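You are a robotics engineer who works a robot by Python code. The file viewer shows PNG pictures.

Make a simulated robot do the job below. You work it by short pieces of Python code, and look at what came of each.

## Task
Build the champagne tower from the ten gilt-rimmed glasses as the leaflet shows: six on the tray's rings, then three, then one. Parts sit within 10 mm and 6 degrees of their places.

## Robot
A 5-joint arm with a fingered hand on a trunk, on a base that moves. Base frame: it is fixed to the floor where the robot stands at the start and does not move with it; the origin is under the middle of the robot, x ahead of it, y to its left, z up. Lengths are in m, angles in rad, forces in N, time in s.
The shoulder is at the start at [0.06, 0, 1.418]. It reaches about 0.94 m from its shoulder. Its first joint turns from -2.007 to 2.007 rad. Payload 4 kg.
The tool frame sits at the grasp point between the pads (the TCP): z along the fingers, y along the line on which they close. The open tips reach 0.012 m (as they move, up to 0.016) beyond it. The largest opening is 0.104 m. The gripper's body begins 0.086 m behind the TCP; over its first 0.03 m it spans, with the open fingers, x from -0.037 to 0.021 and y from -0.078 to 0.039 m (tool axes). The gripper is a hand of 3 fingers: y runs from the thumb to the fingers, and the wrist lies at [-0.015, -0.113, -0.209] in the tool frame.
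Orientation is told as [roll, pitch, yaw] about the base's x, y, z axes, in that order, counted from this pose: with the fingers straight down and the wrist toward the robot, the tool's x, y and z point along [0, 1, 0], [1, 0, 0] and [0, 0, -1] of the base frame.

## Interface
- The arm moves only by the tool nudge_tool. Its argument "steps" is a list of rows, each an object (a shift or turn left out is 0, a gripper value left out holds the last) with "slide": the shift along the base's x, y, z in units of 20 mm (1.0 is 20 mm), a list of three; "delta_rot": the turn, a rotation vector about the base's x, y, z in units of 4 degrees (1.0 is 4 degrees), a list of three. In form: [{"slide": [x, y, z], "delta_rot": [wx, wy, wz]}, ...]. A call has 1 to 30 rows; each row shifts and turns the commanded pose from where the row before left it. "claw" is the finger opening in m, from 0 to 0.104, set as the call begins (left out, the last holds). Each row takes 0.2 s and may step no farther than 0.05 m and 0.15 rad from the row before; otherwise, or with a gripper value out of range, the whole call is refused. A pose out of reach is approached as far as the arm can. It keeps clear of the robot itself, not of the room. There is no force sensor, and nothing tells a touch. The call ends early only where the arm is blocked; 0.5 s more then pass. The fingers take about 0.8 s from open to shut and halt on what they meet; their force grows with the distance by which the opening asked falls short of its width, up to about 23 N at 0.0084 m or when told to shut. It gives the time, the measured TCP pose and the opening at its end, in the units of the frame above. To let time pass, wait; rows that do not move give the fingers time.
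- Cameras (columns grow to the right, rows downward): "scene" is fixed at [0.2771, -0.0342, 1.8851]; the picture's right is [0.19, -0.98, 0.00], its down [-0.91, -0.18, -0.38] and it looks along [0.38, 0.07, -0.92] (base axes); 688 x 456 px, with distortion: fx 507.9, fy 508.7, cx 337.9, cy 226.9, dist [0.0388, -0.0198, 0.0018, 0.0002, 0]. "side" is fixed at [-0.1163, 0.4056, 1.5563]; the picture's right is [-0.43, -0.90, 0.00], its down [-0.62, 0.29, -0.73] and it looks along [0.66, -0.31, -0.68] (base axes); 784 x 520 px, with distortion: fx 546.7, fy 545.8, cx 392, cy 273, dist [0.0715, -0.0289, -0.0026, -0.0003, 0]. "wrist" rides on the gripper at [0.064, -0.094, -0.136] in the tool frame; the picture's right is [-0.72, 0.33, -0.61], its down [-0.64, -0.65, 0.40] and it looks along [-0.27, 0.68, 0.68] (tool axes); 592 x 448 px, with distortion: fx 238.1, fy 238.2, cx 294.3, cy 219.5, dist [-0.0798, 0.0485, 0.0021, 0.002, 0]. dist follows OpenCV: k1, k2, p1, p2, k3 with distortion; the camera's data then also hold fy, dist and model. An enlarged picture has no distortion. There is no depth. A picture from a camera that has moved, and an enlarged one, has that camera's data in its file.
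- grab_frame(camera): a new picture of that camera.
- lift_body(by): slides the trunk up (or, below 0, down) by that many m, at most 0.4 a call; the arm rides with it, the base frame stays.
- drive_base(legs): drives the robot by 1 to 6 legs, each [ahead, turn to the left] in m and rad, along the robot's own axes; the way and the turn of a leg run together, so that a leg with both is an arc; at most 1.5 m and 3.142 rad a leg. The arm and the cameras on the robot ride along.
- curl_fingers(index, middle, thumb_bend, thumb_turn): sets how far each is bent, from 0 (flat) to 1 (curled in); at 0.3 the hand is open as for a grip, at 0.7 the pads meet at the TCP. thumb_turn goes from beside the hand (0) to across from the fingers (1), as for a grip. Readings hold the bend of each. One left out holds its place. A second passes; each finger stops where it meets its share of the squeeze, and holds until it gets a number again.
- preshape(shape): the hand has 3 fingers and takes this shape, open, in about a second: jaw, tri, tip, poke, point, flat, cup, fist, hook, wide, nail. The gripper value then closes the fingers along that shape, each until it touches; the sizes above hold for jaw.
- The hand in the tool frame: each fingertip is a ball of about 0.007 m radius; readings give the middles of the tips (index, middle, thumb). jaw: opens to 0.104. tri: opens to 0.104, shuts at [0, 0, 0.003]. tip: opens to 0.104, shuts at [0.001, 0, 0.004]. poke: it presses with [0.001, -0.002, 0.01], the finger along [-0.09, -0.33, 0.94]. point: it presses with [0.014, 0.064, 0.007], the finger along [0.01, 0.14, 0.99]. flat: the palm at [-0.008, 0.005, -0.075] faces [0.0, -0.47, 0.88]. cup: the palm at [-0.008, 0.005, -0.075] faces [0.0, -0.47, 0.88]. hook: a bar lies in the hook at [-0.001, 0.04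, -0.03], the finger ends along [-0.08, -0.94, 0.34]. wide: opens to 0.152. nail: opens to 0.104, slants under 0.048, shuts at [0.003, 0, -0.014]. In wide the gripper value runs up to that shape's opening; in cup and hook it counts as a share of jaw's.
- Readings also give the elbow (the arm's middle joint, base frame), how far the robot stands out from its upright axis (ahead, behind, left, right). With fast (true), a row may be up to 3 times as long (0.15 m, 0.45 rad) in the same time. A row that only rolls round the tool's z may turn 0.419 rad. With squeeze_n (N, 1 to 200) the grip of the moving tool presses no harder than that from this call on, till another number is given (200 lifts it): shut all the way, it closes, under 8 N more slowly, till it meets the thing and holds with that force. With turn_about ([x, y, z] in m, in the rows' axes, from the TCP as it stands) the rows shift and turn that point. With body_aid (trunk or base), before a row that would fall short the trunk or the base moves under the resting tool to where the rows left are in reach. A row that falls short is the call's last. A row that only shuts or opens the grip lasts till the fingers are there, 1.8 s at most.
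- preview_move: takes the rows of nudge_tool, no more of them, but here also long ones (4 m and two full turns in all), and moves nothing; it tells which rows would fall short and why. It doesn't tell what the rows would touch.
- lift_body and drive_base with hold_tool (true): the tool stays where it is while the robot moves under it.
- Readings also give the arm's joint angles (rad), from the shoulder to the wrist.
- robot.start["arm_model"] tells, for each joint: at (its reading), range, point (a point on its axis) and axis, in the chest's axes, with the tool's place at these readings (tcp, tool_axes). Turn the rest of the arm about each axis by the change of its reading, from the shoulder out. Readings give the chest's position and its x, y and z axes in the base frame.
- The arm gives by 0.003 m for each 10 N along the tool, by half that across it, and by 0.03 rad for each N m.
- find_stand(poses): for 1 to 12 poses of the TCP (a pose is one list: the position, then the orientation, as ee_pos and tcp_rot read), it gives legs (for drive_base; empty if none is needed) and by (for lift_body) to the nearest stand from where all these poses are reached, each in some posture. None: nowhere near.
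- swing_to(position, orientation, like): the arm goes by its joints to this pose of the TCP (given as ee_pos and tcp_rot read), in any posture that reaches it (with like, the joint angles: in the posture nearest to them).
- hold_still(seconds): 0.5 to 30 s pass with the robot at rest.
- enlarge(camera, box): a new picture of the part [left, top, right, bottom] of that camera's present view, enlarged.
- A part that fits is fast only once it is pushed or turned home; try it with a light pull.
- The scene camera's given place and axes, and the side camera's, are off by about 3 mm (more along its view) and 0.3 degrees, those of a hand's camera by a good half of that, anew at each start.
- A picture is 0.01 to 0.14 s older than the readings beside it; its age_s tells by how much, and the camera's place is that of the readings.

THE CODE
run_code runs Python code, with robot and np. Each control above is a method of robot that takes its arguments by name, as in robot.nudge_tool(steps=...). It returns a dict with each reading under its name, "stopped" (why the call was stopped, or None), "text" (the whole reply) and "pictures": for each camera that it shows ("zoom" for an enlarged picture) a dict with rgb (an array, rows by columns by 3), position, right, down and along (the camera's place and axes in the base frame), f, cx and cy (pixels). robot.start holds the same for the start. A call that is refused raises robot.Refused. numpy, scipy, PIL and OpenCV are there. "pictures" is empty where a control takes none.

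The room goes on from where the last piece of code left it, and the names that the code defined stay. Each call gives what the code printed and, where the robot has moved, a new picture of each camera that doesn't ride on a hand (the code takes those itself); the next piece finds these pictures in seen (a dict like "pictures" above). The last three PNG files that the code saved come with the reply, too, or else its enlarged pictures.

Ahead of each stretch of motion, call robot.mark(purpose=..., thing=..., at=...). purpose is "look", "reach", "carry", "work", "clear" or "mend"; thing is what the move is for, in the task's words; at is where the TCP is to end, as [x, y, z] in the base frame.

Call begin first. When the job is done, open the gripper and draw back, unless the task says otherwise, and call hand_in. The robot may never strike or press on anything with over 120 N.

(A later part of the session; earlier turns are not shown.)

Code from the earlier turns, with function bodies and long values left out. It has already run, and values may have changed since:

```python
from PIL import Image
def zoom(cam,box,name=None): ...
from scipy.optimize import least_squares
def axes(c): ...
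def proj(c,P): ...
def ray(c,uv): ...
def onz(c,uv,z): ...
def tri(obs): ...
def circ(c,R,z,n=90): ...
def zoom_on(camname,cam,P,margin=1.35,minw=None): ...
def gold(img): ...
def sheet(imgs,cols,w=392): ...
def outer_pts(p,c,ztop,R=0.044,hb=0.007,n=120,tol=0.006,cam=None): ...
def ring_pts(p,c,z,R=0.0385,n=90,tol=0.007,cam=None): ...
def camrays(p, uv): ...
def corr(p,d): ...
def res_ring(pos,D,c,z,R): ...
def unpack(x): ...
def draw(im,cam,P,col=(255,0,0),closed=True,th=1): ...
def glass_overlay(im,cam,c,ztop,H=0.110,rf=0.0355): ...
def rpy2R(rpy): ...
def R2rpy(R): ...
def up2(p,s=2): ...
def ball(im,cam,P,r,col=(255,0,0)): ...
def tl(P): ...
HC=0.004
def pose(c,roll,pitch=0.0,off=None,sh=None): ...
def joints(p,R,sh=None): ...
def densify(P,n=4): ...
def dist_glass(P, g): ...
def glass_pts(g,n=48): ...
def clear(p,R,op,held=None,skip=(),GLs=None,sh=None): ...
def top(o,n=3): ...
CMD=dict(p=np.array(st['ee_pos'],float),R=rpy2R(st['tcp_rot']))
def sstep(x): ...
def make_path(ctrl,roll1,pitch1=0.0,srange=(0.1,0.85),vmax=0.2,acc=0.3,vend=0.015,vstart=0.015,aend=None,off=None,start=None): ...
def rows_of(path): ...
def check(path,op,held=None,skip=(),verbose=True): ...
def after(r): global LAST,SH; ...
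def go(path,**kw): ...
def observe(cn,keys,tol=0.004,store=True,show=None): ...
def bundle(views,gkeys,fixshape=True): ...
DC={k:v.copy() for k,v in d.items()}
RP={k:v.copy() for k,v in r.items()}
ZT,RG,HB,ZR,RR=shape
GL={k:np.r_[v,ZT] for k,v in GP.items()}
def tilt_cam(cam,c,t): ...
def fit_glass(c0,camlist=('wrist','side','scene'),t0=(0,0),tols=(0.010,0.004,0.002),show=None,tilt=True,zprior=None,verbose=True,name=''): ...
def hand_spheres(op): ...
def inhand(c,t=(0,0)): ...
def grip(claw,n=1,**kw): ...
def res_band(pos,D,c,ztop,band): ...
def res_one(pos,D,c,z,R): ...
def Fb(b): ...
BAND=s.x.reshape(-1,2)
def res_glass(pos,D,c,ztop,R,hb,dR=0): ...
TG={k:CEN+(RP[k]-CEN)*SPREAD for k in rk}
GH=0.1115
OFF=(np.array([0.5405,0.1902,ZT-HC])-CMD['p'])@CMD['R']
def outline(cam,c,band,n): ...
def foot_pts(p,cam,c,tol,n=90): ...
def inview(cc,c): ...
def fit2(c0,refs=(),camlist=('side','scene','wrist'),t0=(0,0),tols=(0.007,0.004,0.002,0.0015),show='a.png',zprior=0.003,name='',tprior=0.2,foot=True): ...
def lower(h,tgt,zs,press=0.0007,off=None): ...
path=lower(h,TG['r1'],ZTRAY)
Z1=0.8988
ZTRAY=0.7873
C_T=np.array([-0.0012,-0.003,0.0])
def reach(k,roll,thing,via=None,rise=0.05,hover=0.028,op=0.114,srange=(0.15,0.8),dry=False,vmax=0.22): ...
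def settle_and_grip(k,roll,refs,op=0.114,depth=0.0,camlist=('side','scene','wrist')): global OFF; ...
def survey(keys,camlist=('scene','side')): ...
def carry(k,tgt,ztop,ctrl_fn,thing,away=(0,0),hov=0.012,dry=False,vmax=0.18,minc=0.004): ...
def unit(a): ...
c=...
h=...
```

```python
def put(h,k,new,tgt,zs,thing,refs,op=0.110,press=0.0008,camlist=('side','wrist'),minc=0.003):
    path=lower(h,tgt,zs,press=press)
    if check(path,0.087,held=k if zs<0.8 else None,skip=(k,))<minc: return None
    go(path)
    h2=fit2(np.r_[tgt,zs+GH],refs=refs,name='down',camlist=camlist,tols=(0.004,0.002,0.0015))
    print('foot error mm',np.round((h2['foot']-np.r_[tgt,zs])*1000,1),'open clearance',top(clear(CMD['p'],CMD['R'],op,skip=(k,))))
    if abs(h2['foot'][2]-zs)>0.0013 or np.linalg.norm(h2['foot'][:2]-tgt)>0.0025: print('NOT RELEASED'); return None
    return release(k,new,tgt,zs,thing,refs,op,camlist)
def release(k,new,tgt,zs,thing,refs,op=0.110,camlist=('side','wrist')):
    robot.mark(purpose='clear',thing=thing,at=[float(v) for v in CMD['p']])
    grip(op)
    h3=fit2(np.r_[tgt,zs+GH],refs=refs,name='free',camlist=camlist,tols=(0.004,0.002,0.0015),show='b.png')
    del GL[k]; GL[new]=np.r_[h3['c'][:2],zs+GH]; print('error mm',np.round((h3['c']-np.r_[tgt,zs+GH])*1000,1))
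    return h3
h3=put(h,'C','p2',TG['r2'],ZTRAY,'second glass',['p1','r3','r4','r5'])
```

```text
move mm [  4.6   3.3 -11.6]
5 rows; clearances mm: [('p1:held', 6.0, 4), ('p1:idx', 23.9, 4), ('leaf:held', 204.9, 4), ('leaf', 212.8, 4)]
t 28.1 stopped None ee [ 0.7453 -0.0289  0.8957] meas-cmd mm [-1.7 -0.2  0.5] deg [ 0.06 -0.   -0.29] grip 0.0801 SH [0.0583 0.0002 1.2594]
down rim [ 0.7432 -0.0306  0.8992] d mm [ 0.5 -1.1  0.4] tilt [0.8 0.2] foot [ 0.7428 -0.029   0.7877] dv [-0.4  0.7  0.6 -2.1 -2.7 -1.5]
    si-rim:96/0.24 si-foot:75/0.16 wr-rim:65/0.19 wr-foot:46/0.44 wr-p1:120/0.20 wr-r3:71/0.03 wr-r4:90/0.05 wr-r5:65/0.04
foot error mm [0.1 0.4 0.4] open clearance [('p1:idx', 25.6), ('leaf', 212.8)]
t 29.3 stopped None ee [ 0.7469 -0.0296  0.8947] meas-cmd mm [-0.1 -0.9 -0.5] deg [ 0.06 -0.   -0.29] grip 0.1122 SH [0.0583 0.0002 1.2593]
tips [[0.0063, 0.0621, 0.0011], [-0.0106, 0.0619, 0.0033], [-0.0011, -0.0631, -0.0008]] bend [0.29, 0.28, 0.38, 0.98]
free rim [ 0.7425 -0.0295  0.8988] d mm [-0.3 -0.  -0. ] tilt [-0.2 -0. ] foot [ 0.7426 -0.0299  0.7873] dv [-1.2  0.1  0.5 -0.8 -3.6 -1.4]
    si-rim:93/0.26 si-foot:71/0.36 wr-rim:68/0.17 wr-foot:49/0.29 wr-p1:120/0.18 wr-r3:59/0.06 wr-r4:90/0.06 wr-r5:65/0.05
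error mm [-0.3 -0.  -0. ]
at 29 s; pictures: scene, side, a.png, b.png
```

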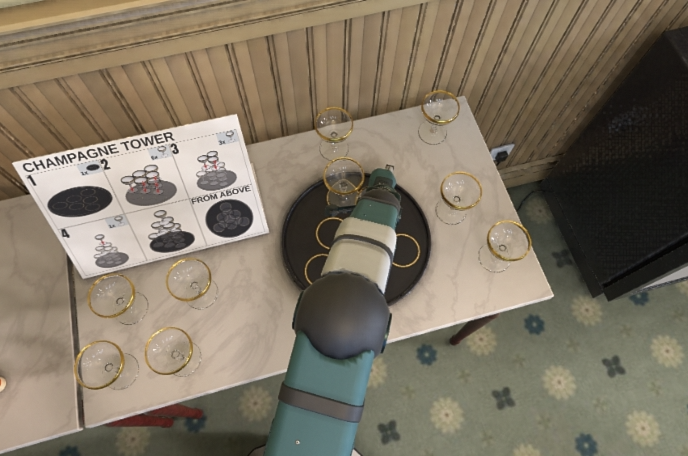

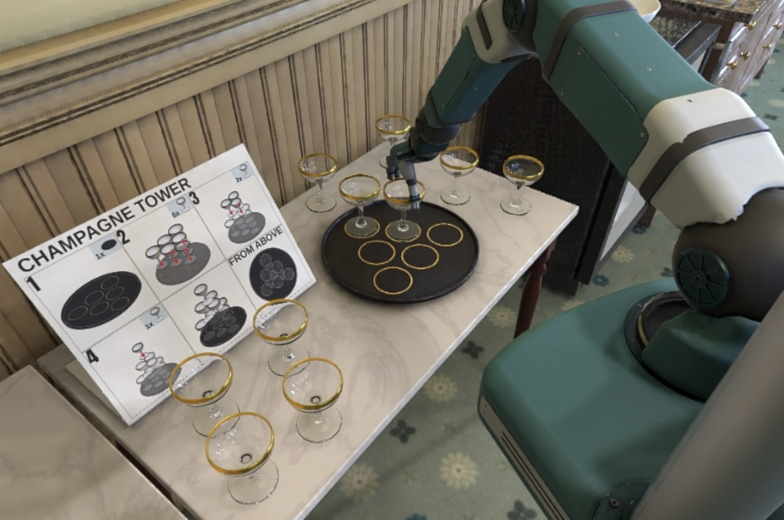

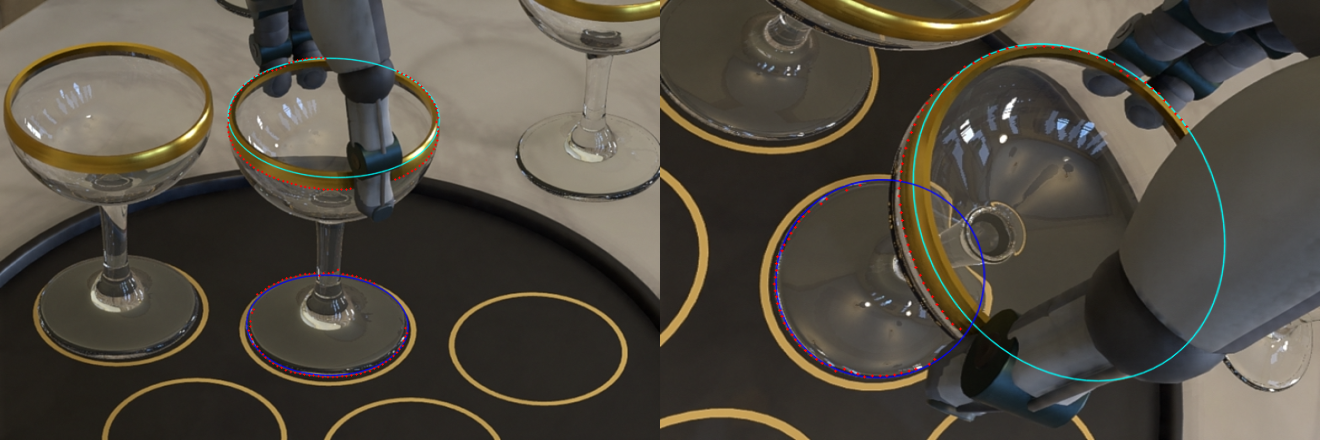

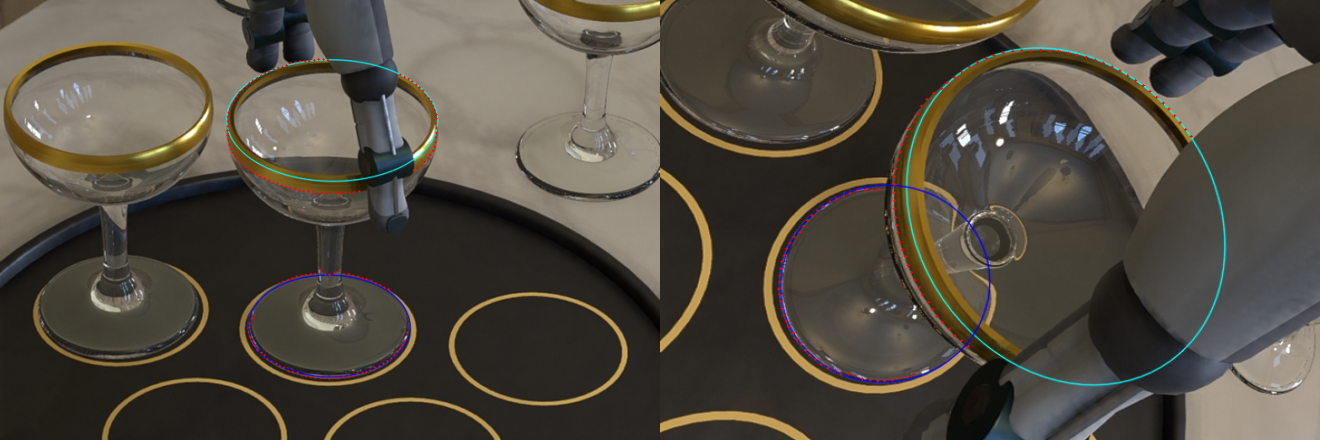

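```python
C_TOP=np.array([-0.0012,-0.003,0.0]); C_TILT=np.array([-0.0012,-0.003,-0.0055])
C_T=C_TILT
for ro in (-33,-36,-39,-42):
    p,R=pose(np.r_[TG['r4'],Z1-HC],np.radians(ro)); print(ro,[top(clear(p,R,op),2) for op in (0.085,0.104,0.110)])
    p,R=pose(GL['E']-(0,0,HC),np.radians(ro)); print('    pick',top(clear(p,R,0.114),5))
reach('E',-38,'third glass',dry=True)
```

```text
-33 [[('p1:mid', 3.4), ('p2:thumb', 36.7)], [('p1:mid', 3.2), ('p2:thumb', 40.8)], [('p1:mid', 3.9), ('p2:thumb', 42.6)]]
    pick [('E:thumb', 5.4), ('B:cam', 45.4), ('D:idx', 51.5), ('leaf', 84.0)]
-36 [[('p1:mid', 4.9), ('p2:thumb', 34.4)], [('p1:mid', 5.4), ('p2:thumb', 38.2)], [('p1:mid', 6.4), ('p2:thumb', 40.1)]]
    pick [('E:thumb', 5.3), ('B:cam', 38.9), ('D:idx', 49.7), ('leaf', 85.7)]
-39 [[('p1:mid', 6.4), ('p2:thumb', 32.1)], [('p1:mid', 7.5), ('p2:thumb', 35.9)], [('p1:mid', 8.7), ('p2:thumb', 37.7)]]
    pick [('E:thumb', 5.2), ('B:cam', 32.6), ('D:idx', 48.2), ('leaf', 87.4)]
-42 [[('p1:mid', 7.8), ('p2:thumb', 30.1)], [('p1:mid', 9.5), ('p2:thumb', 33.7)], [('p1:mid', 10.9), ('p2:thumb', 35.5)]]
    pick [('E:thumb', 5.2), ('B:cam', 26.7), ('D:mid', 46.8), ('leaf', 89.1)]
21 rows; clearances mm: [('p2:thumb', 7.9, 0), ('E:thumb', 18.1, 20), ('E:idx', 26.3, 19), ('p1:idx', 26.9, 0), ('p2:mid', 29.2, 2)]
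every row is in reach
at 29 s; pictures: scene, side
```

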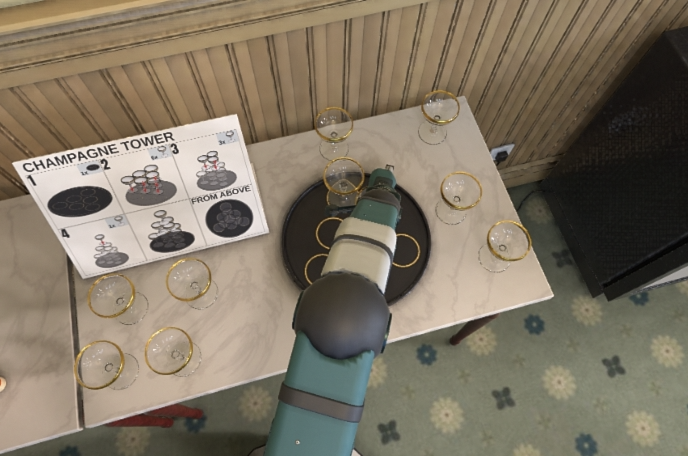

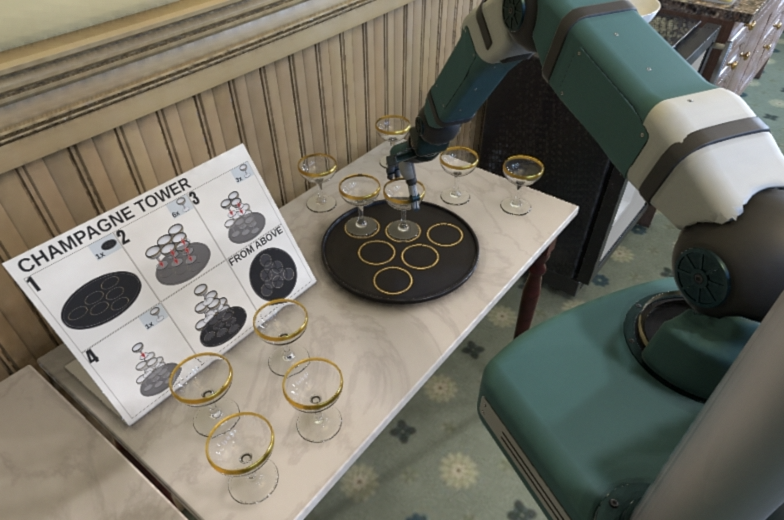

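```python
if reach('E',-37,'third glass',hover=0.035):
    h=fit2(GL['E'],refs=['p1','p2','r6','r5','D'],name='check E',tols=(0.006,0.003,0.0015),zprior=0.0005,tprior=0.02)
    cam=robot.grab_frame(camera='side')['pictures']['side']
    P,r_,lab=hand_spheres(0.112); Pw=CMD['p']+P@CMD['R'].T
    for cn,fn in (('side','b.png'),('scene','c.png')):
        cam=corr(robot.grab_frame(camera=cn)['pictures'][cn],DC[cn])
        p=corr(zoom_on(cn,cam,Pw,margin=1.5),DC[cn]); im,q=up2(p)
        for a,b in list(zip(Pw,r_))[::3]: ball(im,q,a,b)
        Image.fromarray(im).save(fn)
```

```text
21 rows; clearances mm: [('p2:thumb', 7.9, 0), ('E:thumb', 23.4, 20), ('p1:idx', 26.9, 0), ('E:idx', 28.3, 19), ('p2:mid', 29.2, 2)]
every row is in reach
t 34.0 stopped None ee [0.5094 0.3149 0.9169] meas-cmd mm [ 0.1  0.2 -0.6] deg [-0.03 -0.12  0.07] grip 0.1115 SH [0.0582 0.0003 1.2594]
check E rim [0.5064 0.3125 0.8915] d mm [ 0.2  0.1 -0.1] tilt [ 0.1 -0.1] foot [0.5067 0.3126 0.78  ] dv [-0.3 -1.8 -0.6  1.5 -0.6 -2.3]
    si-rim:71/0.14 si-foot:70/0.18 sc-rim:73/0.11 sc-foot:48/0.33 wr-rim:120/0.16 wr-foot:84/0.16 wr-D:118/0.17
at 34 s; pictures: scene, side, a.png, b.png, c.png
```

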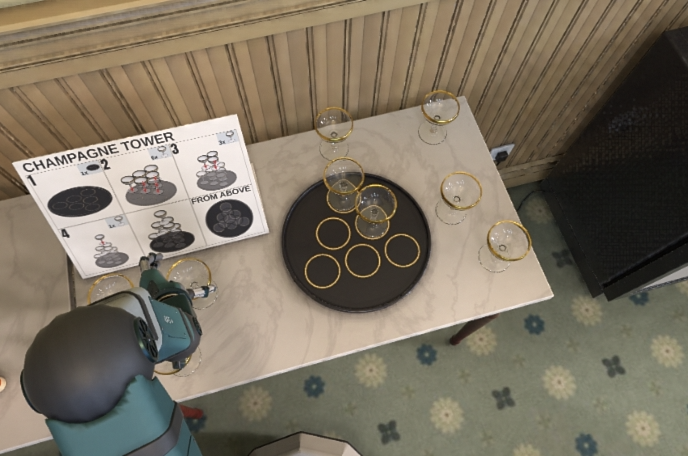

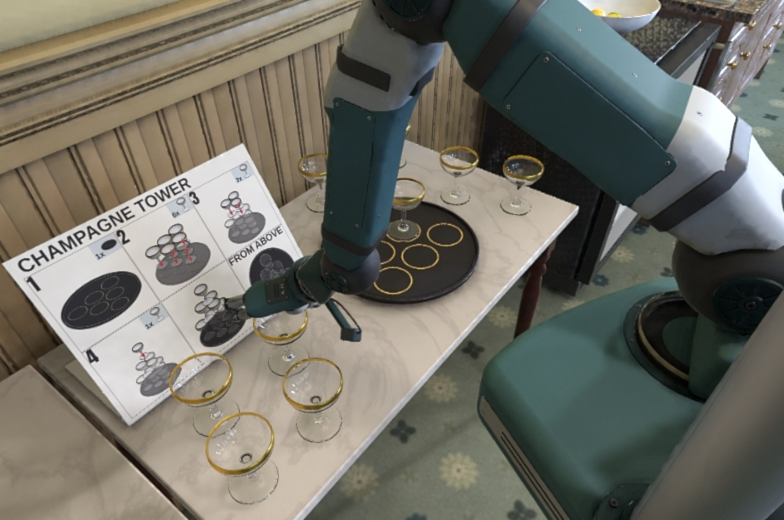

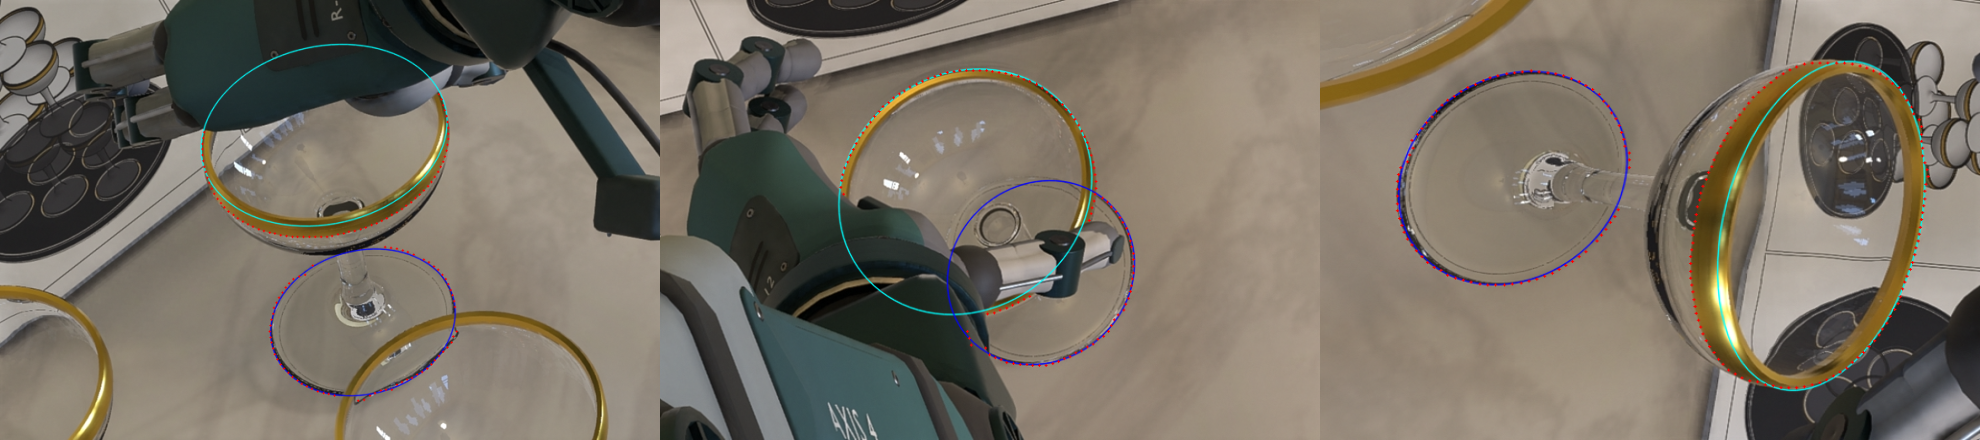

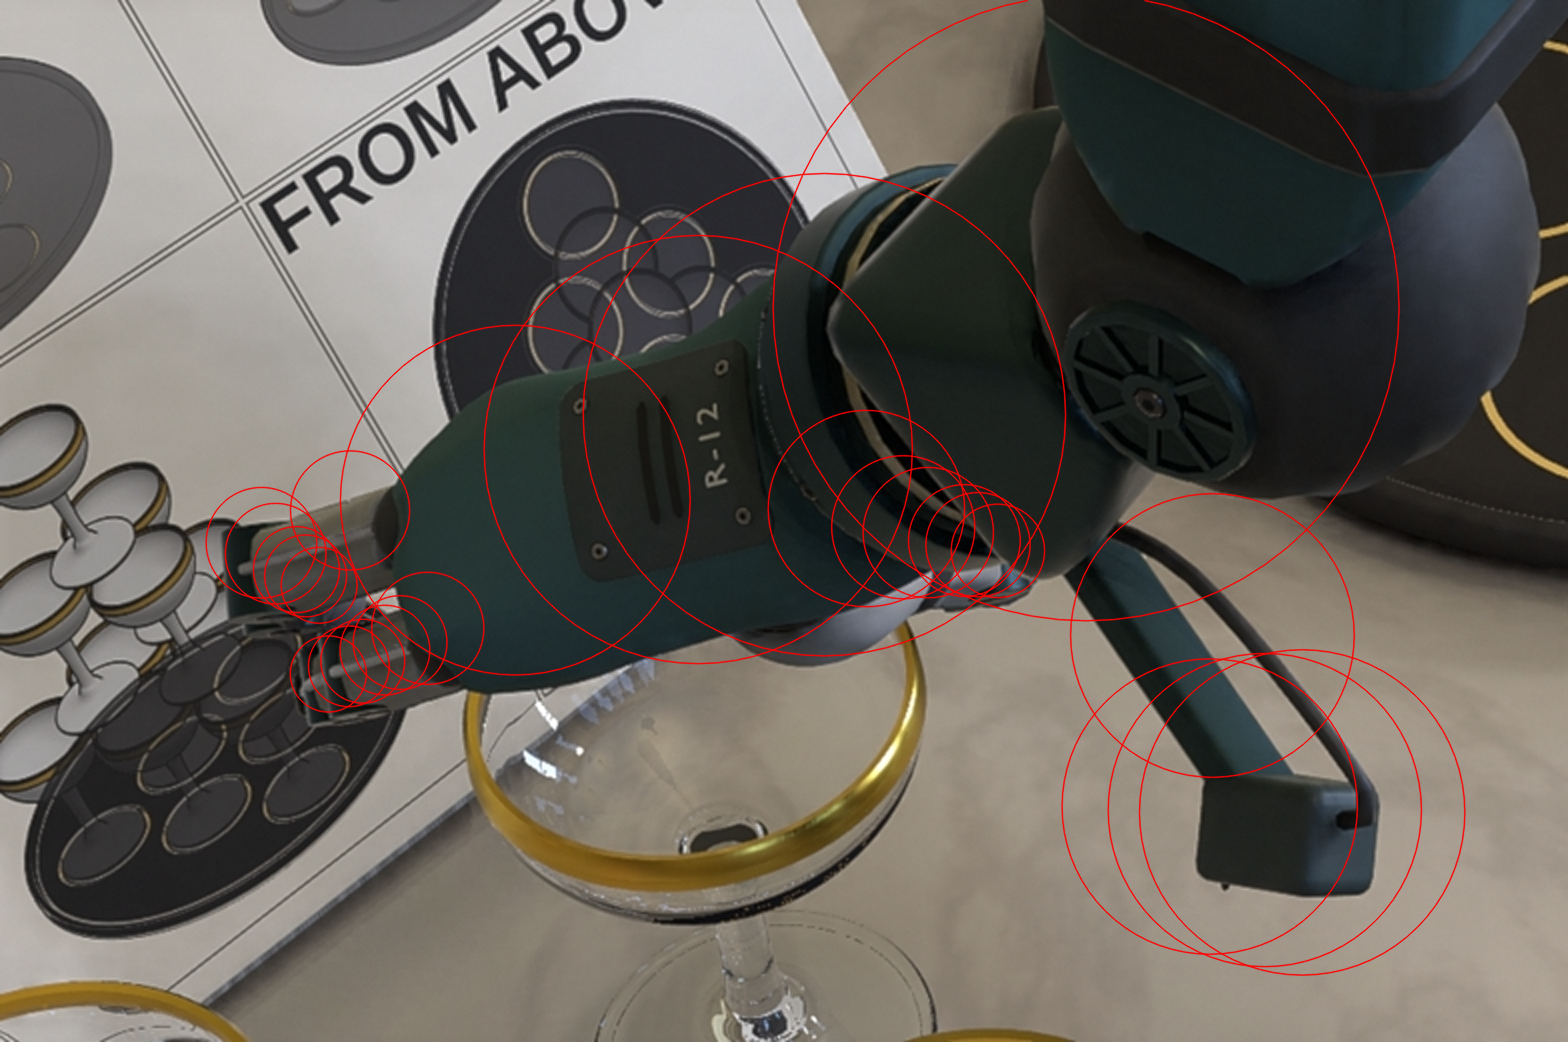

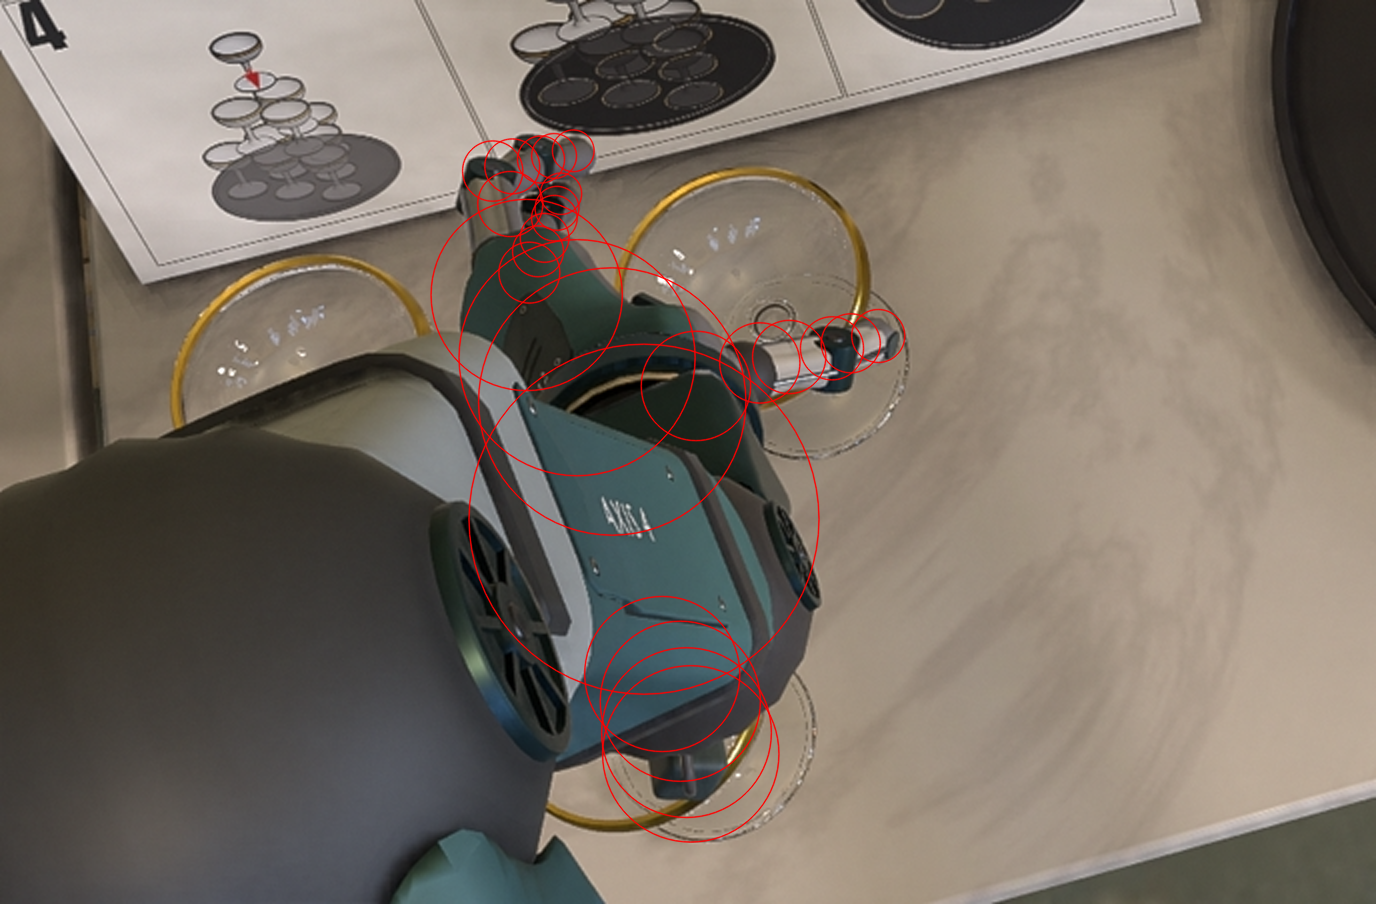

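```python
h=settle_and_grip('E',-37,['D'])
z=zoom('wrist',[150,120,400,380],'c.png')
```

```text
check E rim [0.5065 0.3125 0.8915] d mm [ 0.2  0.1 -0.1] tilt [ 0.1 -0.1] foot [0.5067 0.3126 0.78  ] dv [-0.3 -1.8 -0.6  1.5 -0.6 -2.3]
    si-rim:71/0.14 si-foot:70/0.19 sc-rim:73/0.11 sc-foot:48/0.33 wr-rim:120/0.16 wr-foot:84/0.15 wr-D:118/0.17
5 rows; clearances mm: [('E:thumb', 5.3, 4), ('B:cam', 36.8, 4), ('D:idx', 49.2, 4), ('leaf', 86.3, 4)]
t 35.3 stopped None ee [0.5098 0.3142 0.8834] meas-cmd mm [ 0.5 -0.5  0.9] deg [-0.03 -0.12 -0.03] grip 0.1115 SH [0.0583 0.0003 1.2593]
t 36.7 stopped None ee [0.5097 0.3141 0.8835] meas-cmd mm [ 0.4 -0.6  1. ] deg [-0.03 -0.12 -0.03] grip 0.0801 SH [0.0582 0.0003 1.2593]
tips [[0.0059, 0.0456, 0.0045], [-0.0115, 0.0453, 0.004], [-0.0005, -0.0504, 0.0026]] bend [0.41, 0.41, 0.38, 0.98]
gripped rim [0.5065 0.3132 0.8916] d mm [0.2 0.8 0. ] tilt [ 0.  -0.1] foot [0.5067 0.3132 0.7801] dv [-0.8 -1.4  0.6  0.9  0.2 -1.6]
    si-rim:43/0.08 si-foot:68/0.25 sc-rim:66/0.15 sc-foot:42/0.33 wr-rim:68/0.12 wr-foot:70/0.13 wr-D:116/0.20
OFF [-1.2293 -2.1531 -5.4832]
at 37 s; pictures: scene, side, a.png, b.png, c.png
```

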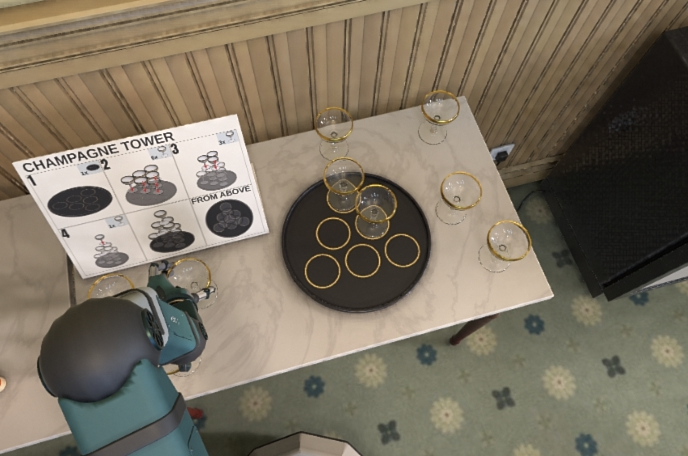

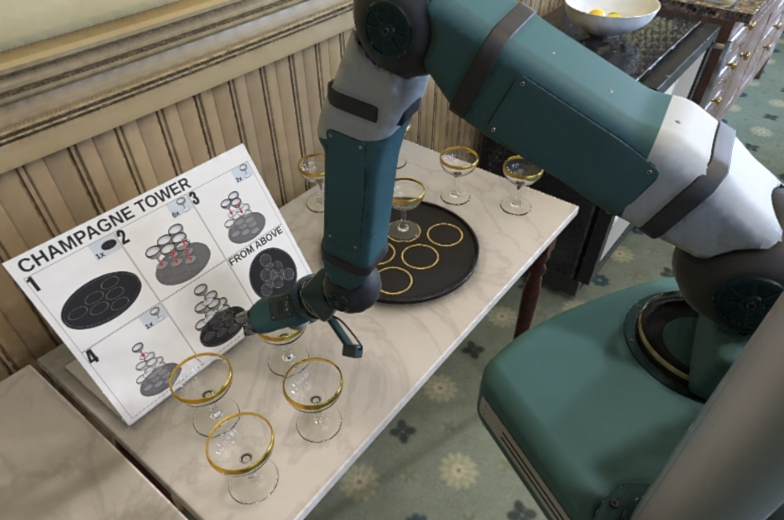

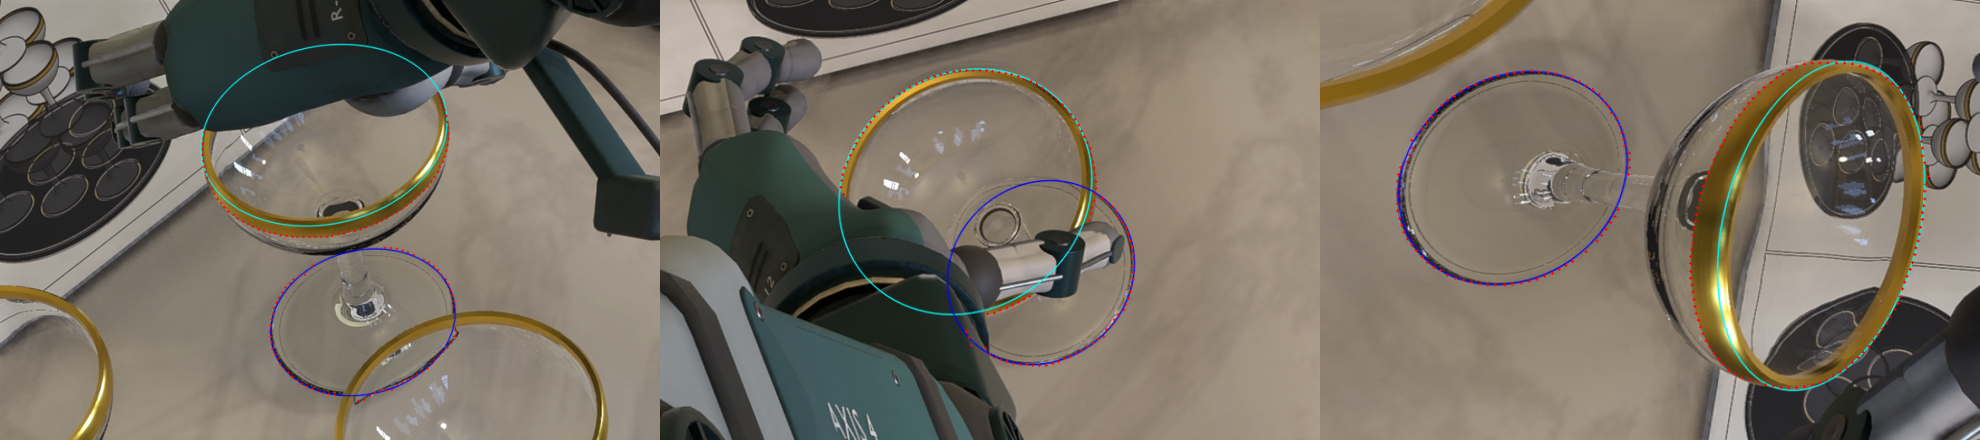

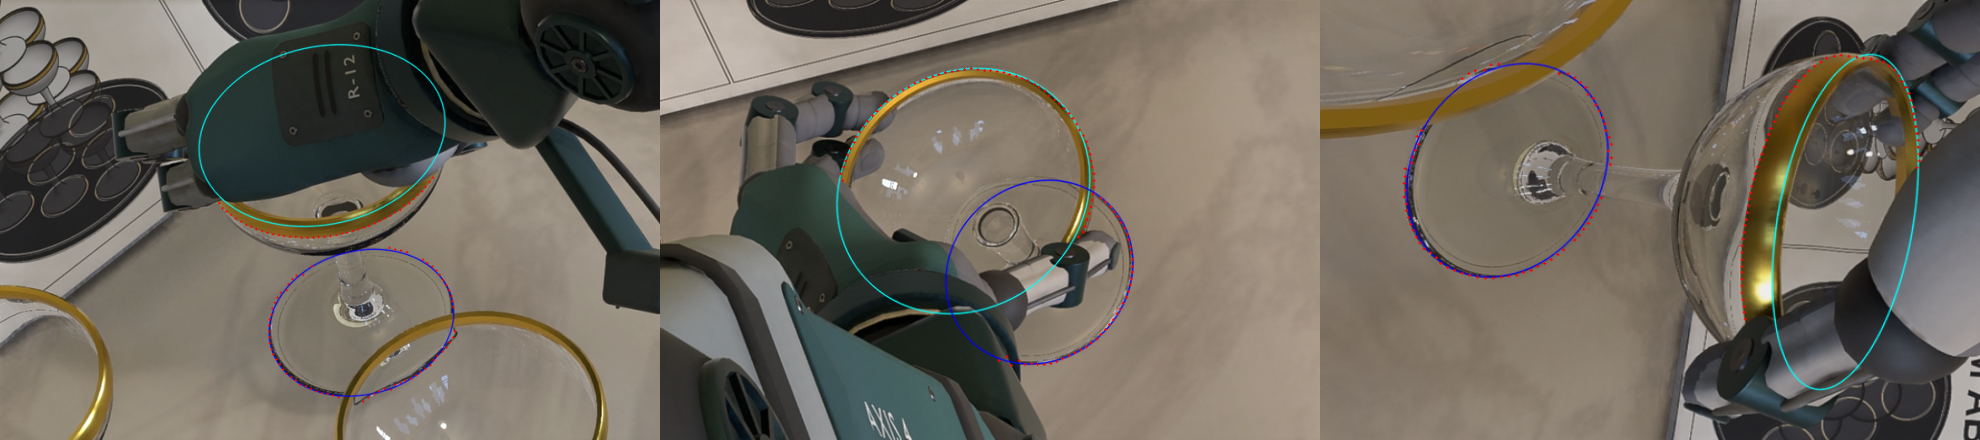

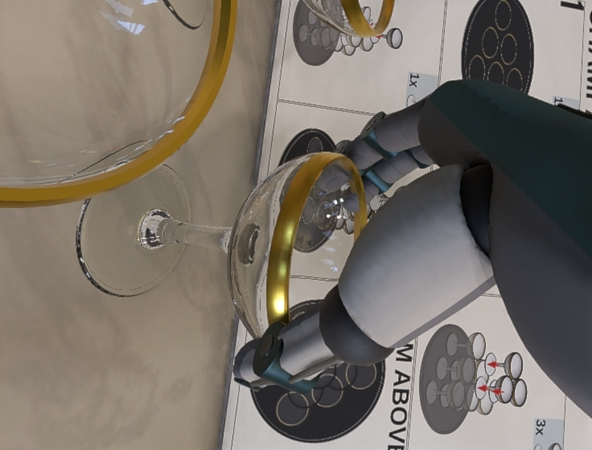

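```python
survey(['p1','p2','r6','r3'])
c=carry('E',TG['r4'],Z1,lambda c0,c1:[c0+(0,0,0.025),c0+(0.0,-0.03,0.065),c1+np.r_[0.08*unit(146),0.05],c1+np.r_[0.015*unit(146),0.02]],'third glass to its ring',away=0.007*unit(150))
if c is not None:
    h=fit2(c,refs=['p1','p2','r6','r5','G'],name='held',tols=(0.01,0.006,0.004,0.002,0.0015)); print('target',TG['r4'],ZTRAY)
```

```text
survey  p1:[-0.2  0.3](n120,0.10) p2:[-0.1  0.2](n202,0.22) r6:[0. 0.](n158,0.08) r3:[-0. -0.](n180,0.11)
16 rows; clearances mm: [('p2:held', 13.4, 15), ('p1:mid', 13.7, 15), ('p1:held', 14.6, 15), ('p2:thumb', 40.3, 15), ('B:cam', 40.7, 0)]
every row is in reach
t 40.5 stopped None ee [0.697  0.0599 0.9011] meas-cmd mm [-0.4  0.7 -0.6] deg [-0.09 -0.25  0.11] grip 0.0783 SH [0.0585 0.0002 1.2594]
[[0.0062, 0.0434, 0.0035], [-0.0113, 0.0437, 0.0037], [-0.0005, -0.0504, 0.0026]]
held rim [0.694  0.0584 0.9098] d mm [-0.1 -0.9 -1. ] tilt [1.3 0.6] foot [0.6928 0.061  0.7984] dv [-1.  -1.1  0.8  0.6 -1.2  0.8]
    si-rim:47/0.09 si-foot:81/0.13 sc-rim:59/0.15 sc-foot:21/0.30 wr-rim:68/0.11 wr-foot:75/0.18 wr-p1:28/0.11 wr-p2:73/0.20 wr-r6:56/0.10 wr-r5:90/0.15
target [0.7003 0.0558] 0.7873
at 40 s; pictures: scene, side, a.png
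```

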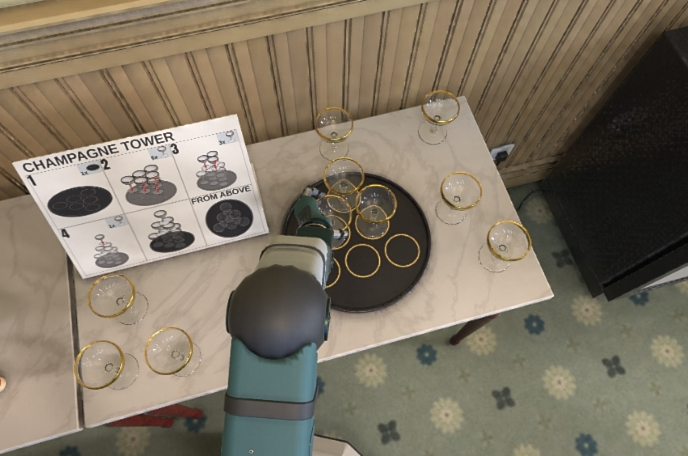

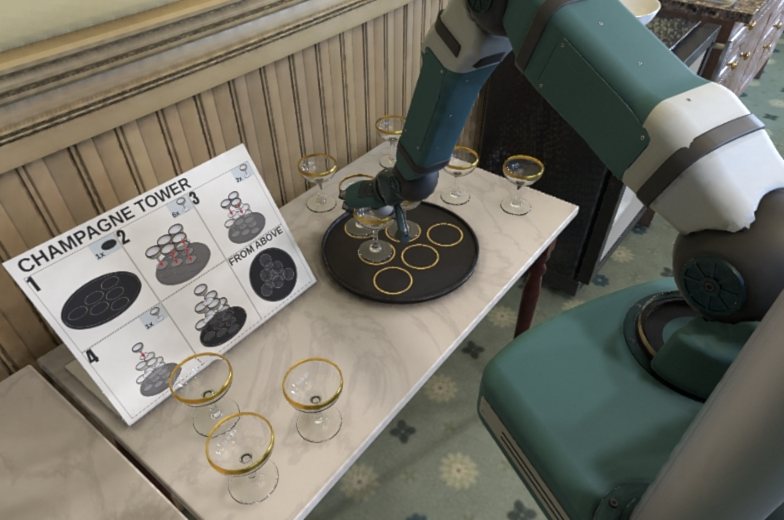

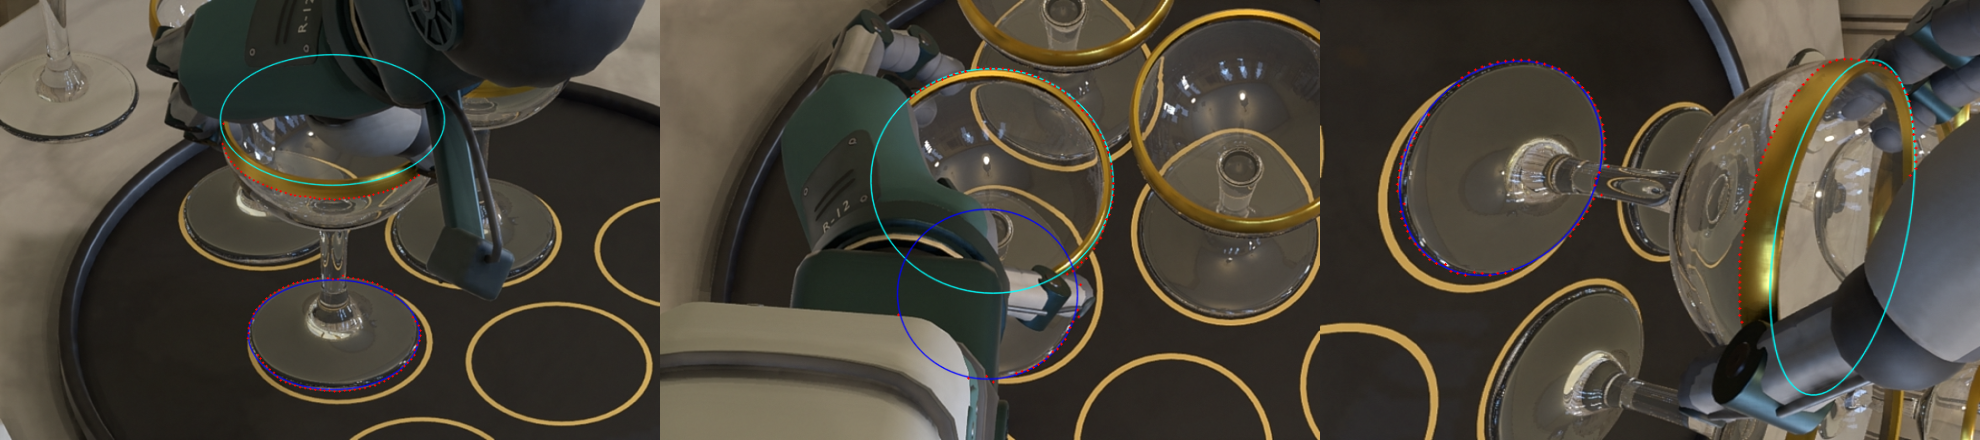

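```python
def lower(h,tgt,zs,press=0.0007,off=None):
    global OFF
    ro,pi,_=R2rpy(CMD['R']); upt=h['up']@CMD['R']
    s=least_squares(lambda x:(rpy2R([x[0],x[1],0])@upt)[:2],[ro,pi]); ro1,pi1=s.x
    OFF=(h['c']-HC*h['up']-CMD['p'])@CMD['R']
    c0=CMD['p']+CMD['R']@OFF; c1=np.r_[tgt,zs+GH-HC-press]; d=c1-c0
    print('move mm',np.round(d*1000,1),'roll,pitch change',np.round(np.degrees([ro1-ro,pi1-pi]),1))
    return make_path([c0+d*(0.8,0.8,0.3),c0+d*(1,1,0.6),c1],ro1,pi1,srange=(0,0.7),off=OFF,vmax=0.03,acc=0.1,aend=0.03,vend=0.006,vstart=0.01)
h3=put(h,'E','p4',TG['r4'],ZTRAY,'third glass',['p2','r6','r5'],op=0.110,camlist=('side','scene','wrist'))
```

```text
move mm [  6.3  -2.7 -11.8] roll,pitch change [-1.4  0.5]
5 rows; clearances mm: [('p1:mid', 6.7, 3), ('p1:held', 6.7, 4), ('p2:held', 6.9, 4), ('p2:thumb', 32.9, 3), ('leaf:held', 107.8, 0)]
t 41.7 stopped None ee [0.7041 0.0566 0.8896] meas-cmd mm [ 0.5  0.1 -0.3] deg [ 0.08 -0.11 -0.05] grip 0.0783 SH [0.0584 0.0002 1.2594]
Traceback (most recent call last):
  File "code27", line 6, in put
    h2=fit2(np.r_[tgt,zs+GH],refs=refs,name='down',camlist=camlist,tols=(0.004,0.002,0.0015))
  File "code23", line 40, in fit2
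    if inview(cc,cr): rs.append((k,cr,zoom_on(cn,cc,circ(cr,0.047,cr[2]))))
                                      ~~~~~~~^^^^^^^^^^^^^^^^^^^^^^^^^^^^
  File "code7", line 14, in zoom_on
    return zoom(camname,[int(round(l)),int(round(t)),int(round(l+w)),int(round(t+h))])
  File "code2", line 4, in zoom
    r=robot.enlarge(camera=cam,box=box)
Refused: -19 is not a number from 0 to 592
at 42 s; pictures: scene, side, 332_zoom.png, 334_zoom.png, 335_zoom.png
```

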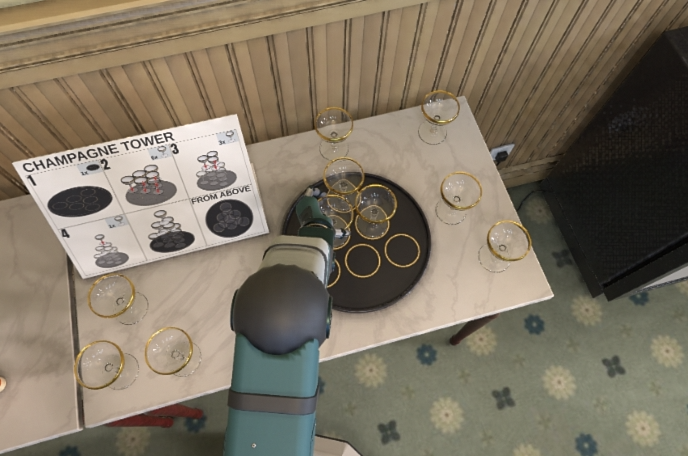

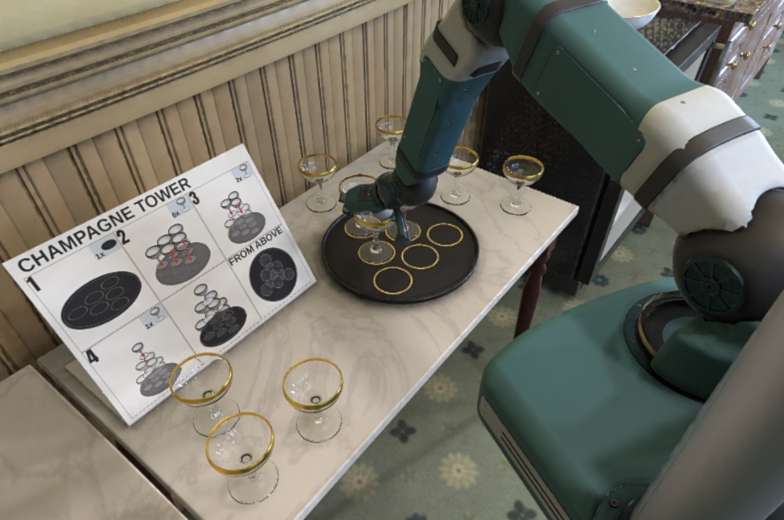

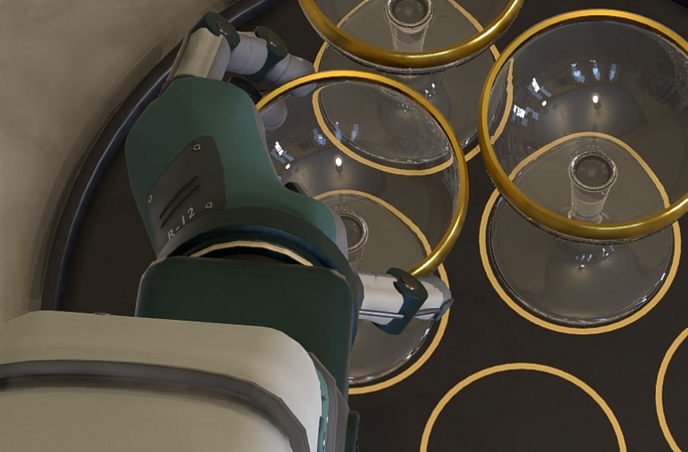

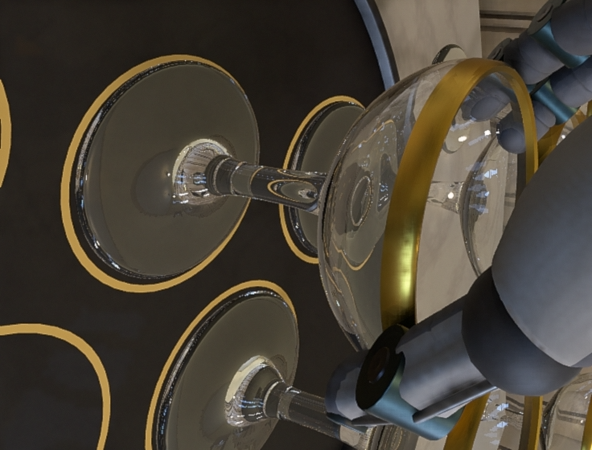

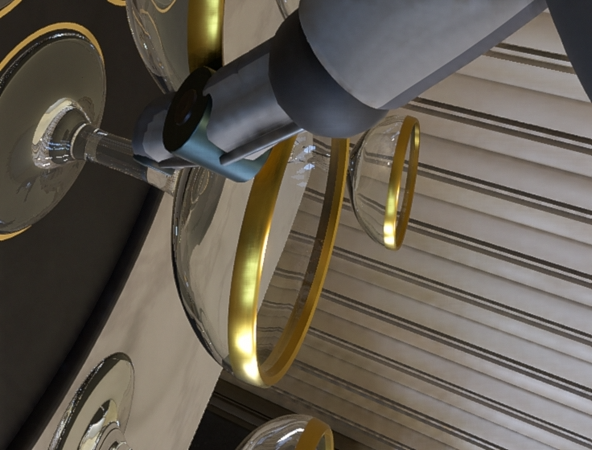

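```python
def zoom_on(camname,cam,P,margin=1.35,minw=None):
    H,W=cam['rgb'].shape[:2]; uv=np.clip(proj(cam,P),[0,0],[W,H])
    c=(uv.min(0)+uv.max(0))/2; s=(uv.max(0)-uv.min(0))*margin
    w=min(max(s[0],s[1]*W/H,W/6.0),W*0.95); h=w*H/W
    l=np.clip(c[0]-w/2,0,W-w); t=np.clip(c[1]-h/2,0,H-h)
    return zoom(camname,[int(round(l)),int(round(t)),min(W,int(round(l+w))),min(H,int(round(t+h)))])
cl=('side','scene','wrist')
h2=fit2(np.r_[TG['r4'],Z1],refs=['p2','r5'],name='down',camlist=cl,tols=(0.004,0.002,0.0015))
print('foot error mm',np.round((h2['foot']-np.r_[TG['r4'],ZTRAY])*1000,1),top(clear(CMD['p'],CMD['R'],0.11,skip=('E',))))
if abs(h2['foot'][2]-ZTRAY)<0.0013:
    h3=release('E','p4',TG['r4'],ZTRAY,'third glass',['p2','r5'],0.112,cl)
```

```text
down rim [0.7006 0.056  0.8988] d mm [0.3 0.2 0. ] tilt [0.2 0.1] foot [0.7005 0.0564 0.7873] dv [-0.6 -1.6 -0.2  1.4 -1.7  0.9]
    si-rim:46/0.10 si-foot:46/0.79 sc-rim:61/0.16 sc-foot:27/0.22 wr-rim:65/0.10 wr-foot:49/0.39 wr-p2:78/0.15 wr-r5:81/0.18
foot error mm [0.2 0.6 0. ] [('p1:mid', 9.0), ('p2:thumb', 38.4), ('leaf', 108.6)]
t 42.8 stopped None ee [0.7041 0.0568 0.8895] meas-cmd mm [ 0.5  0.3 -0.4] deg [ 0.08 -0.11 -0.05] grip 0.1116 SH [0.0583 0.0002 1.2593]
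tips [[0.0062, 0.0627, 0.0009], [-0.0112, 0.0629, 0.0023], [-0.0003, -0.0643, -0.0001]] bend [0.28, 0.28, 0.38, 0.99]
free rim [0.7004 0.0562 0.8988] d mm [ 0.1  0.4 -0. ] tilt [ 0.1 -0. ] foot [0.7004 0.0564 0.7873] dv [-0.5 -1.7 -0.3  1.6 -1.9  1.2]
    si-rim:51/0.11 si-foot:44/0.91 sc-rim:62/0.22 sc-foot:29/0.16 wr-rim:73/0.09 wr-foot:45/0.37 wr-p2:66/0.17 wr-r5:81/0.18
error mm [ 0.1  0.4 -0. ]
at 43 s; pictures: scene, side, a.png, b.png
```

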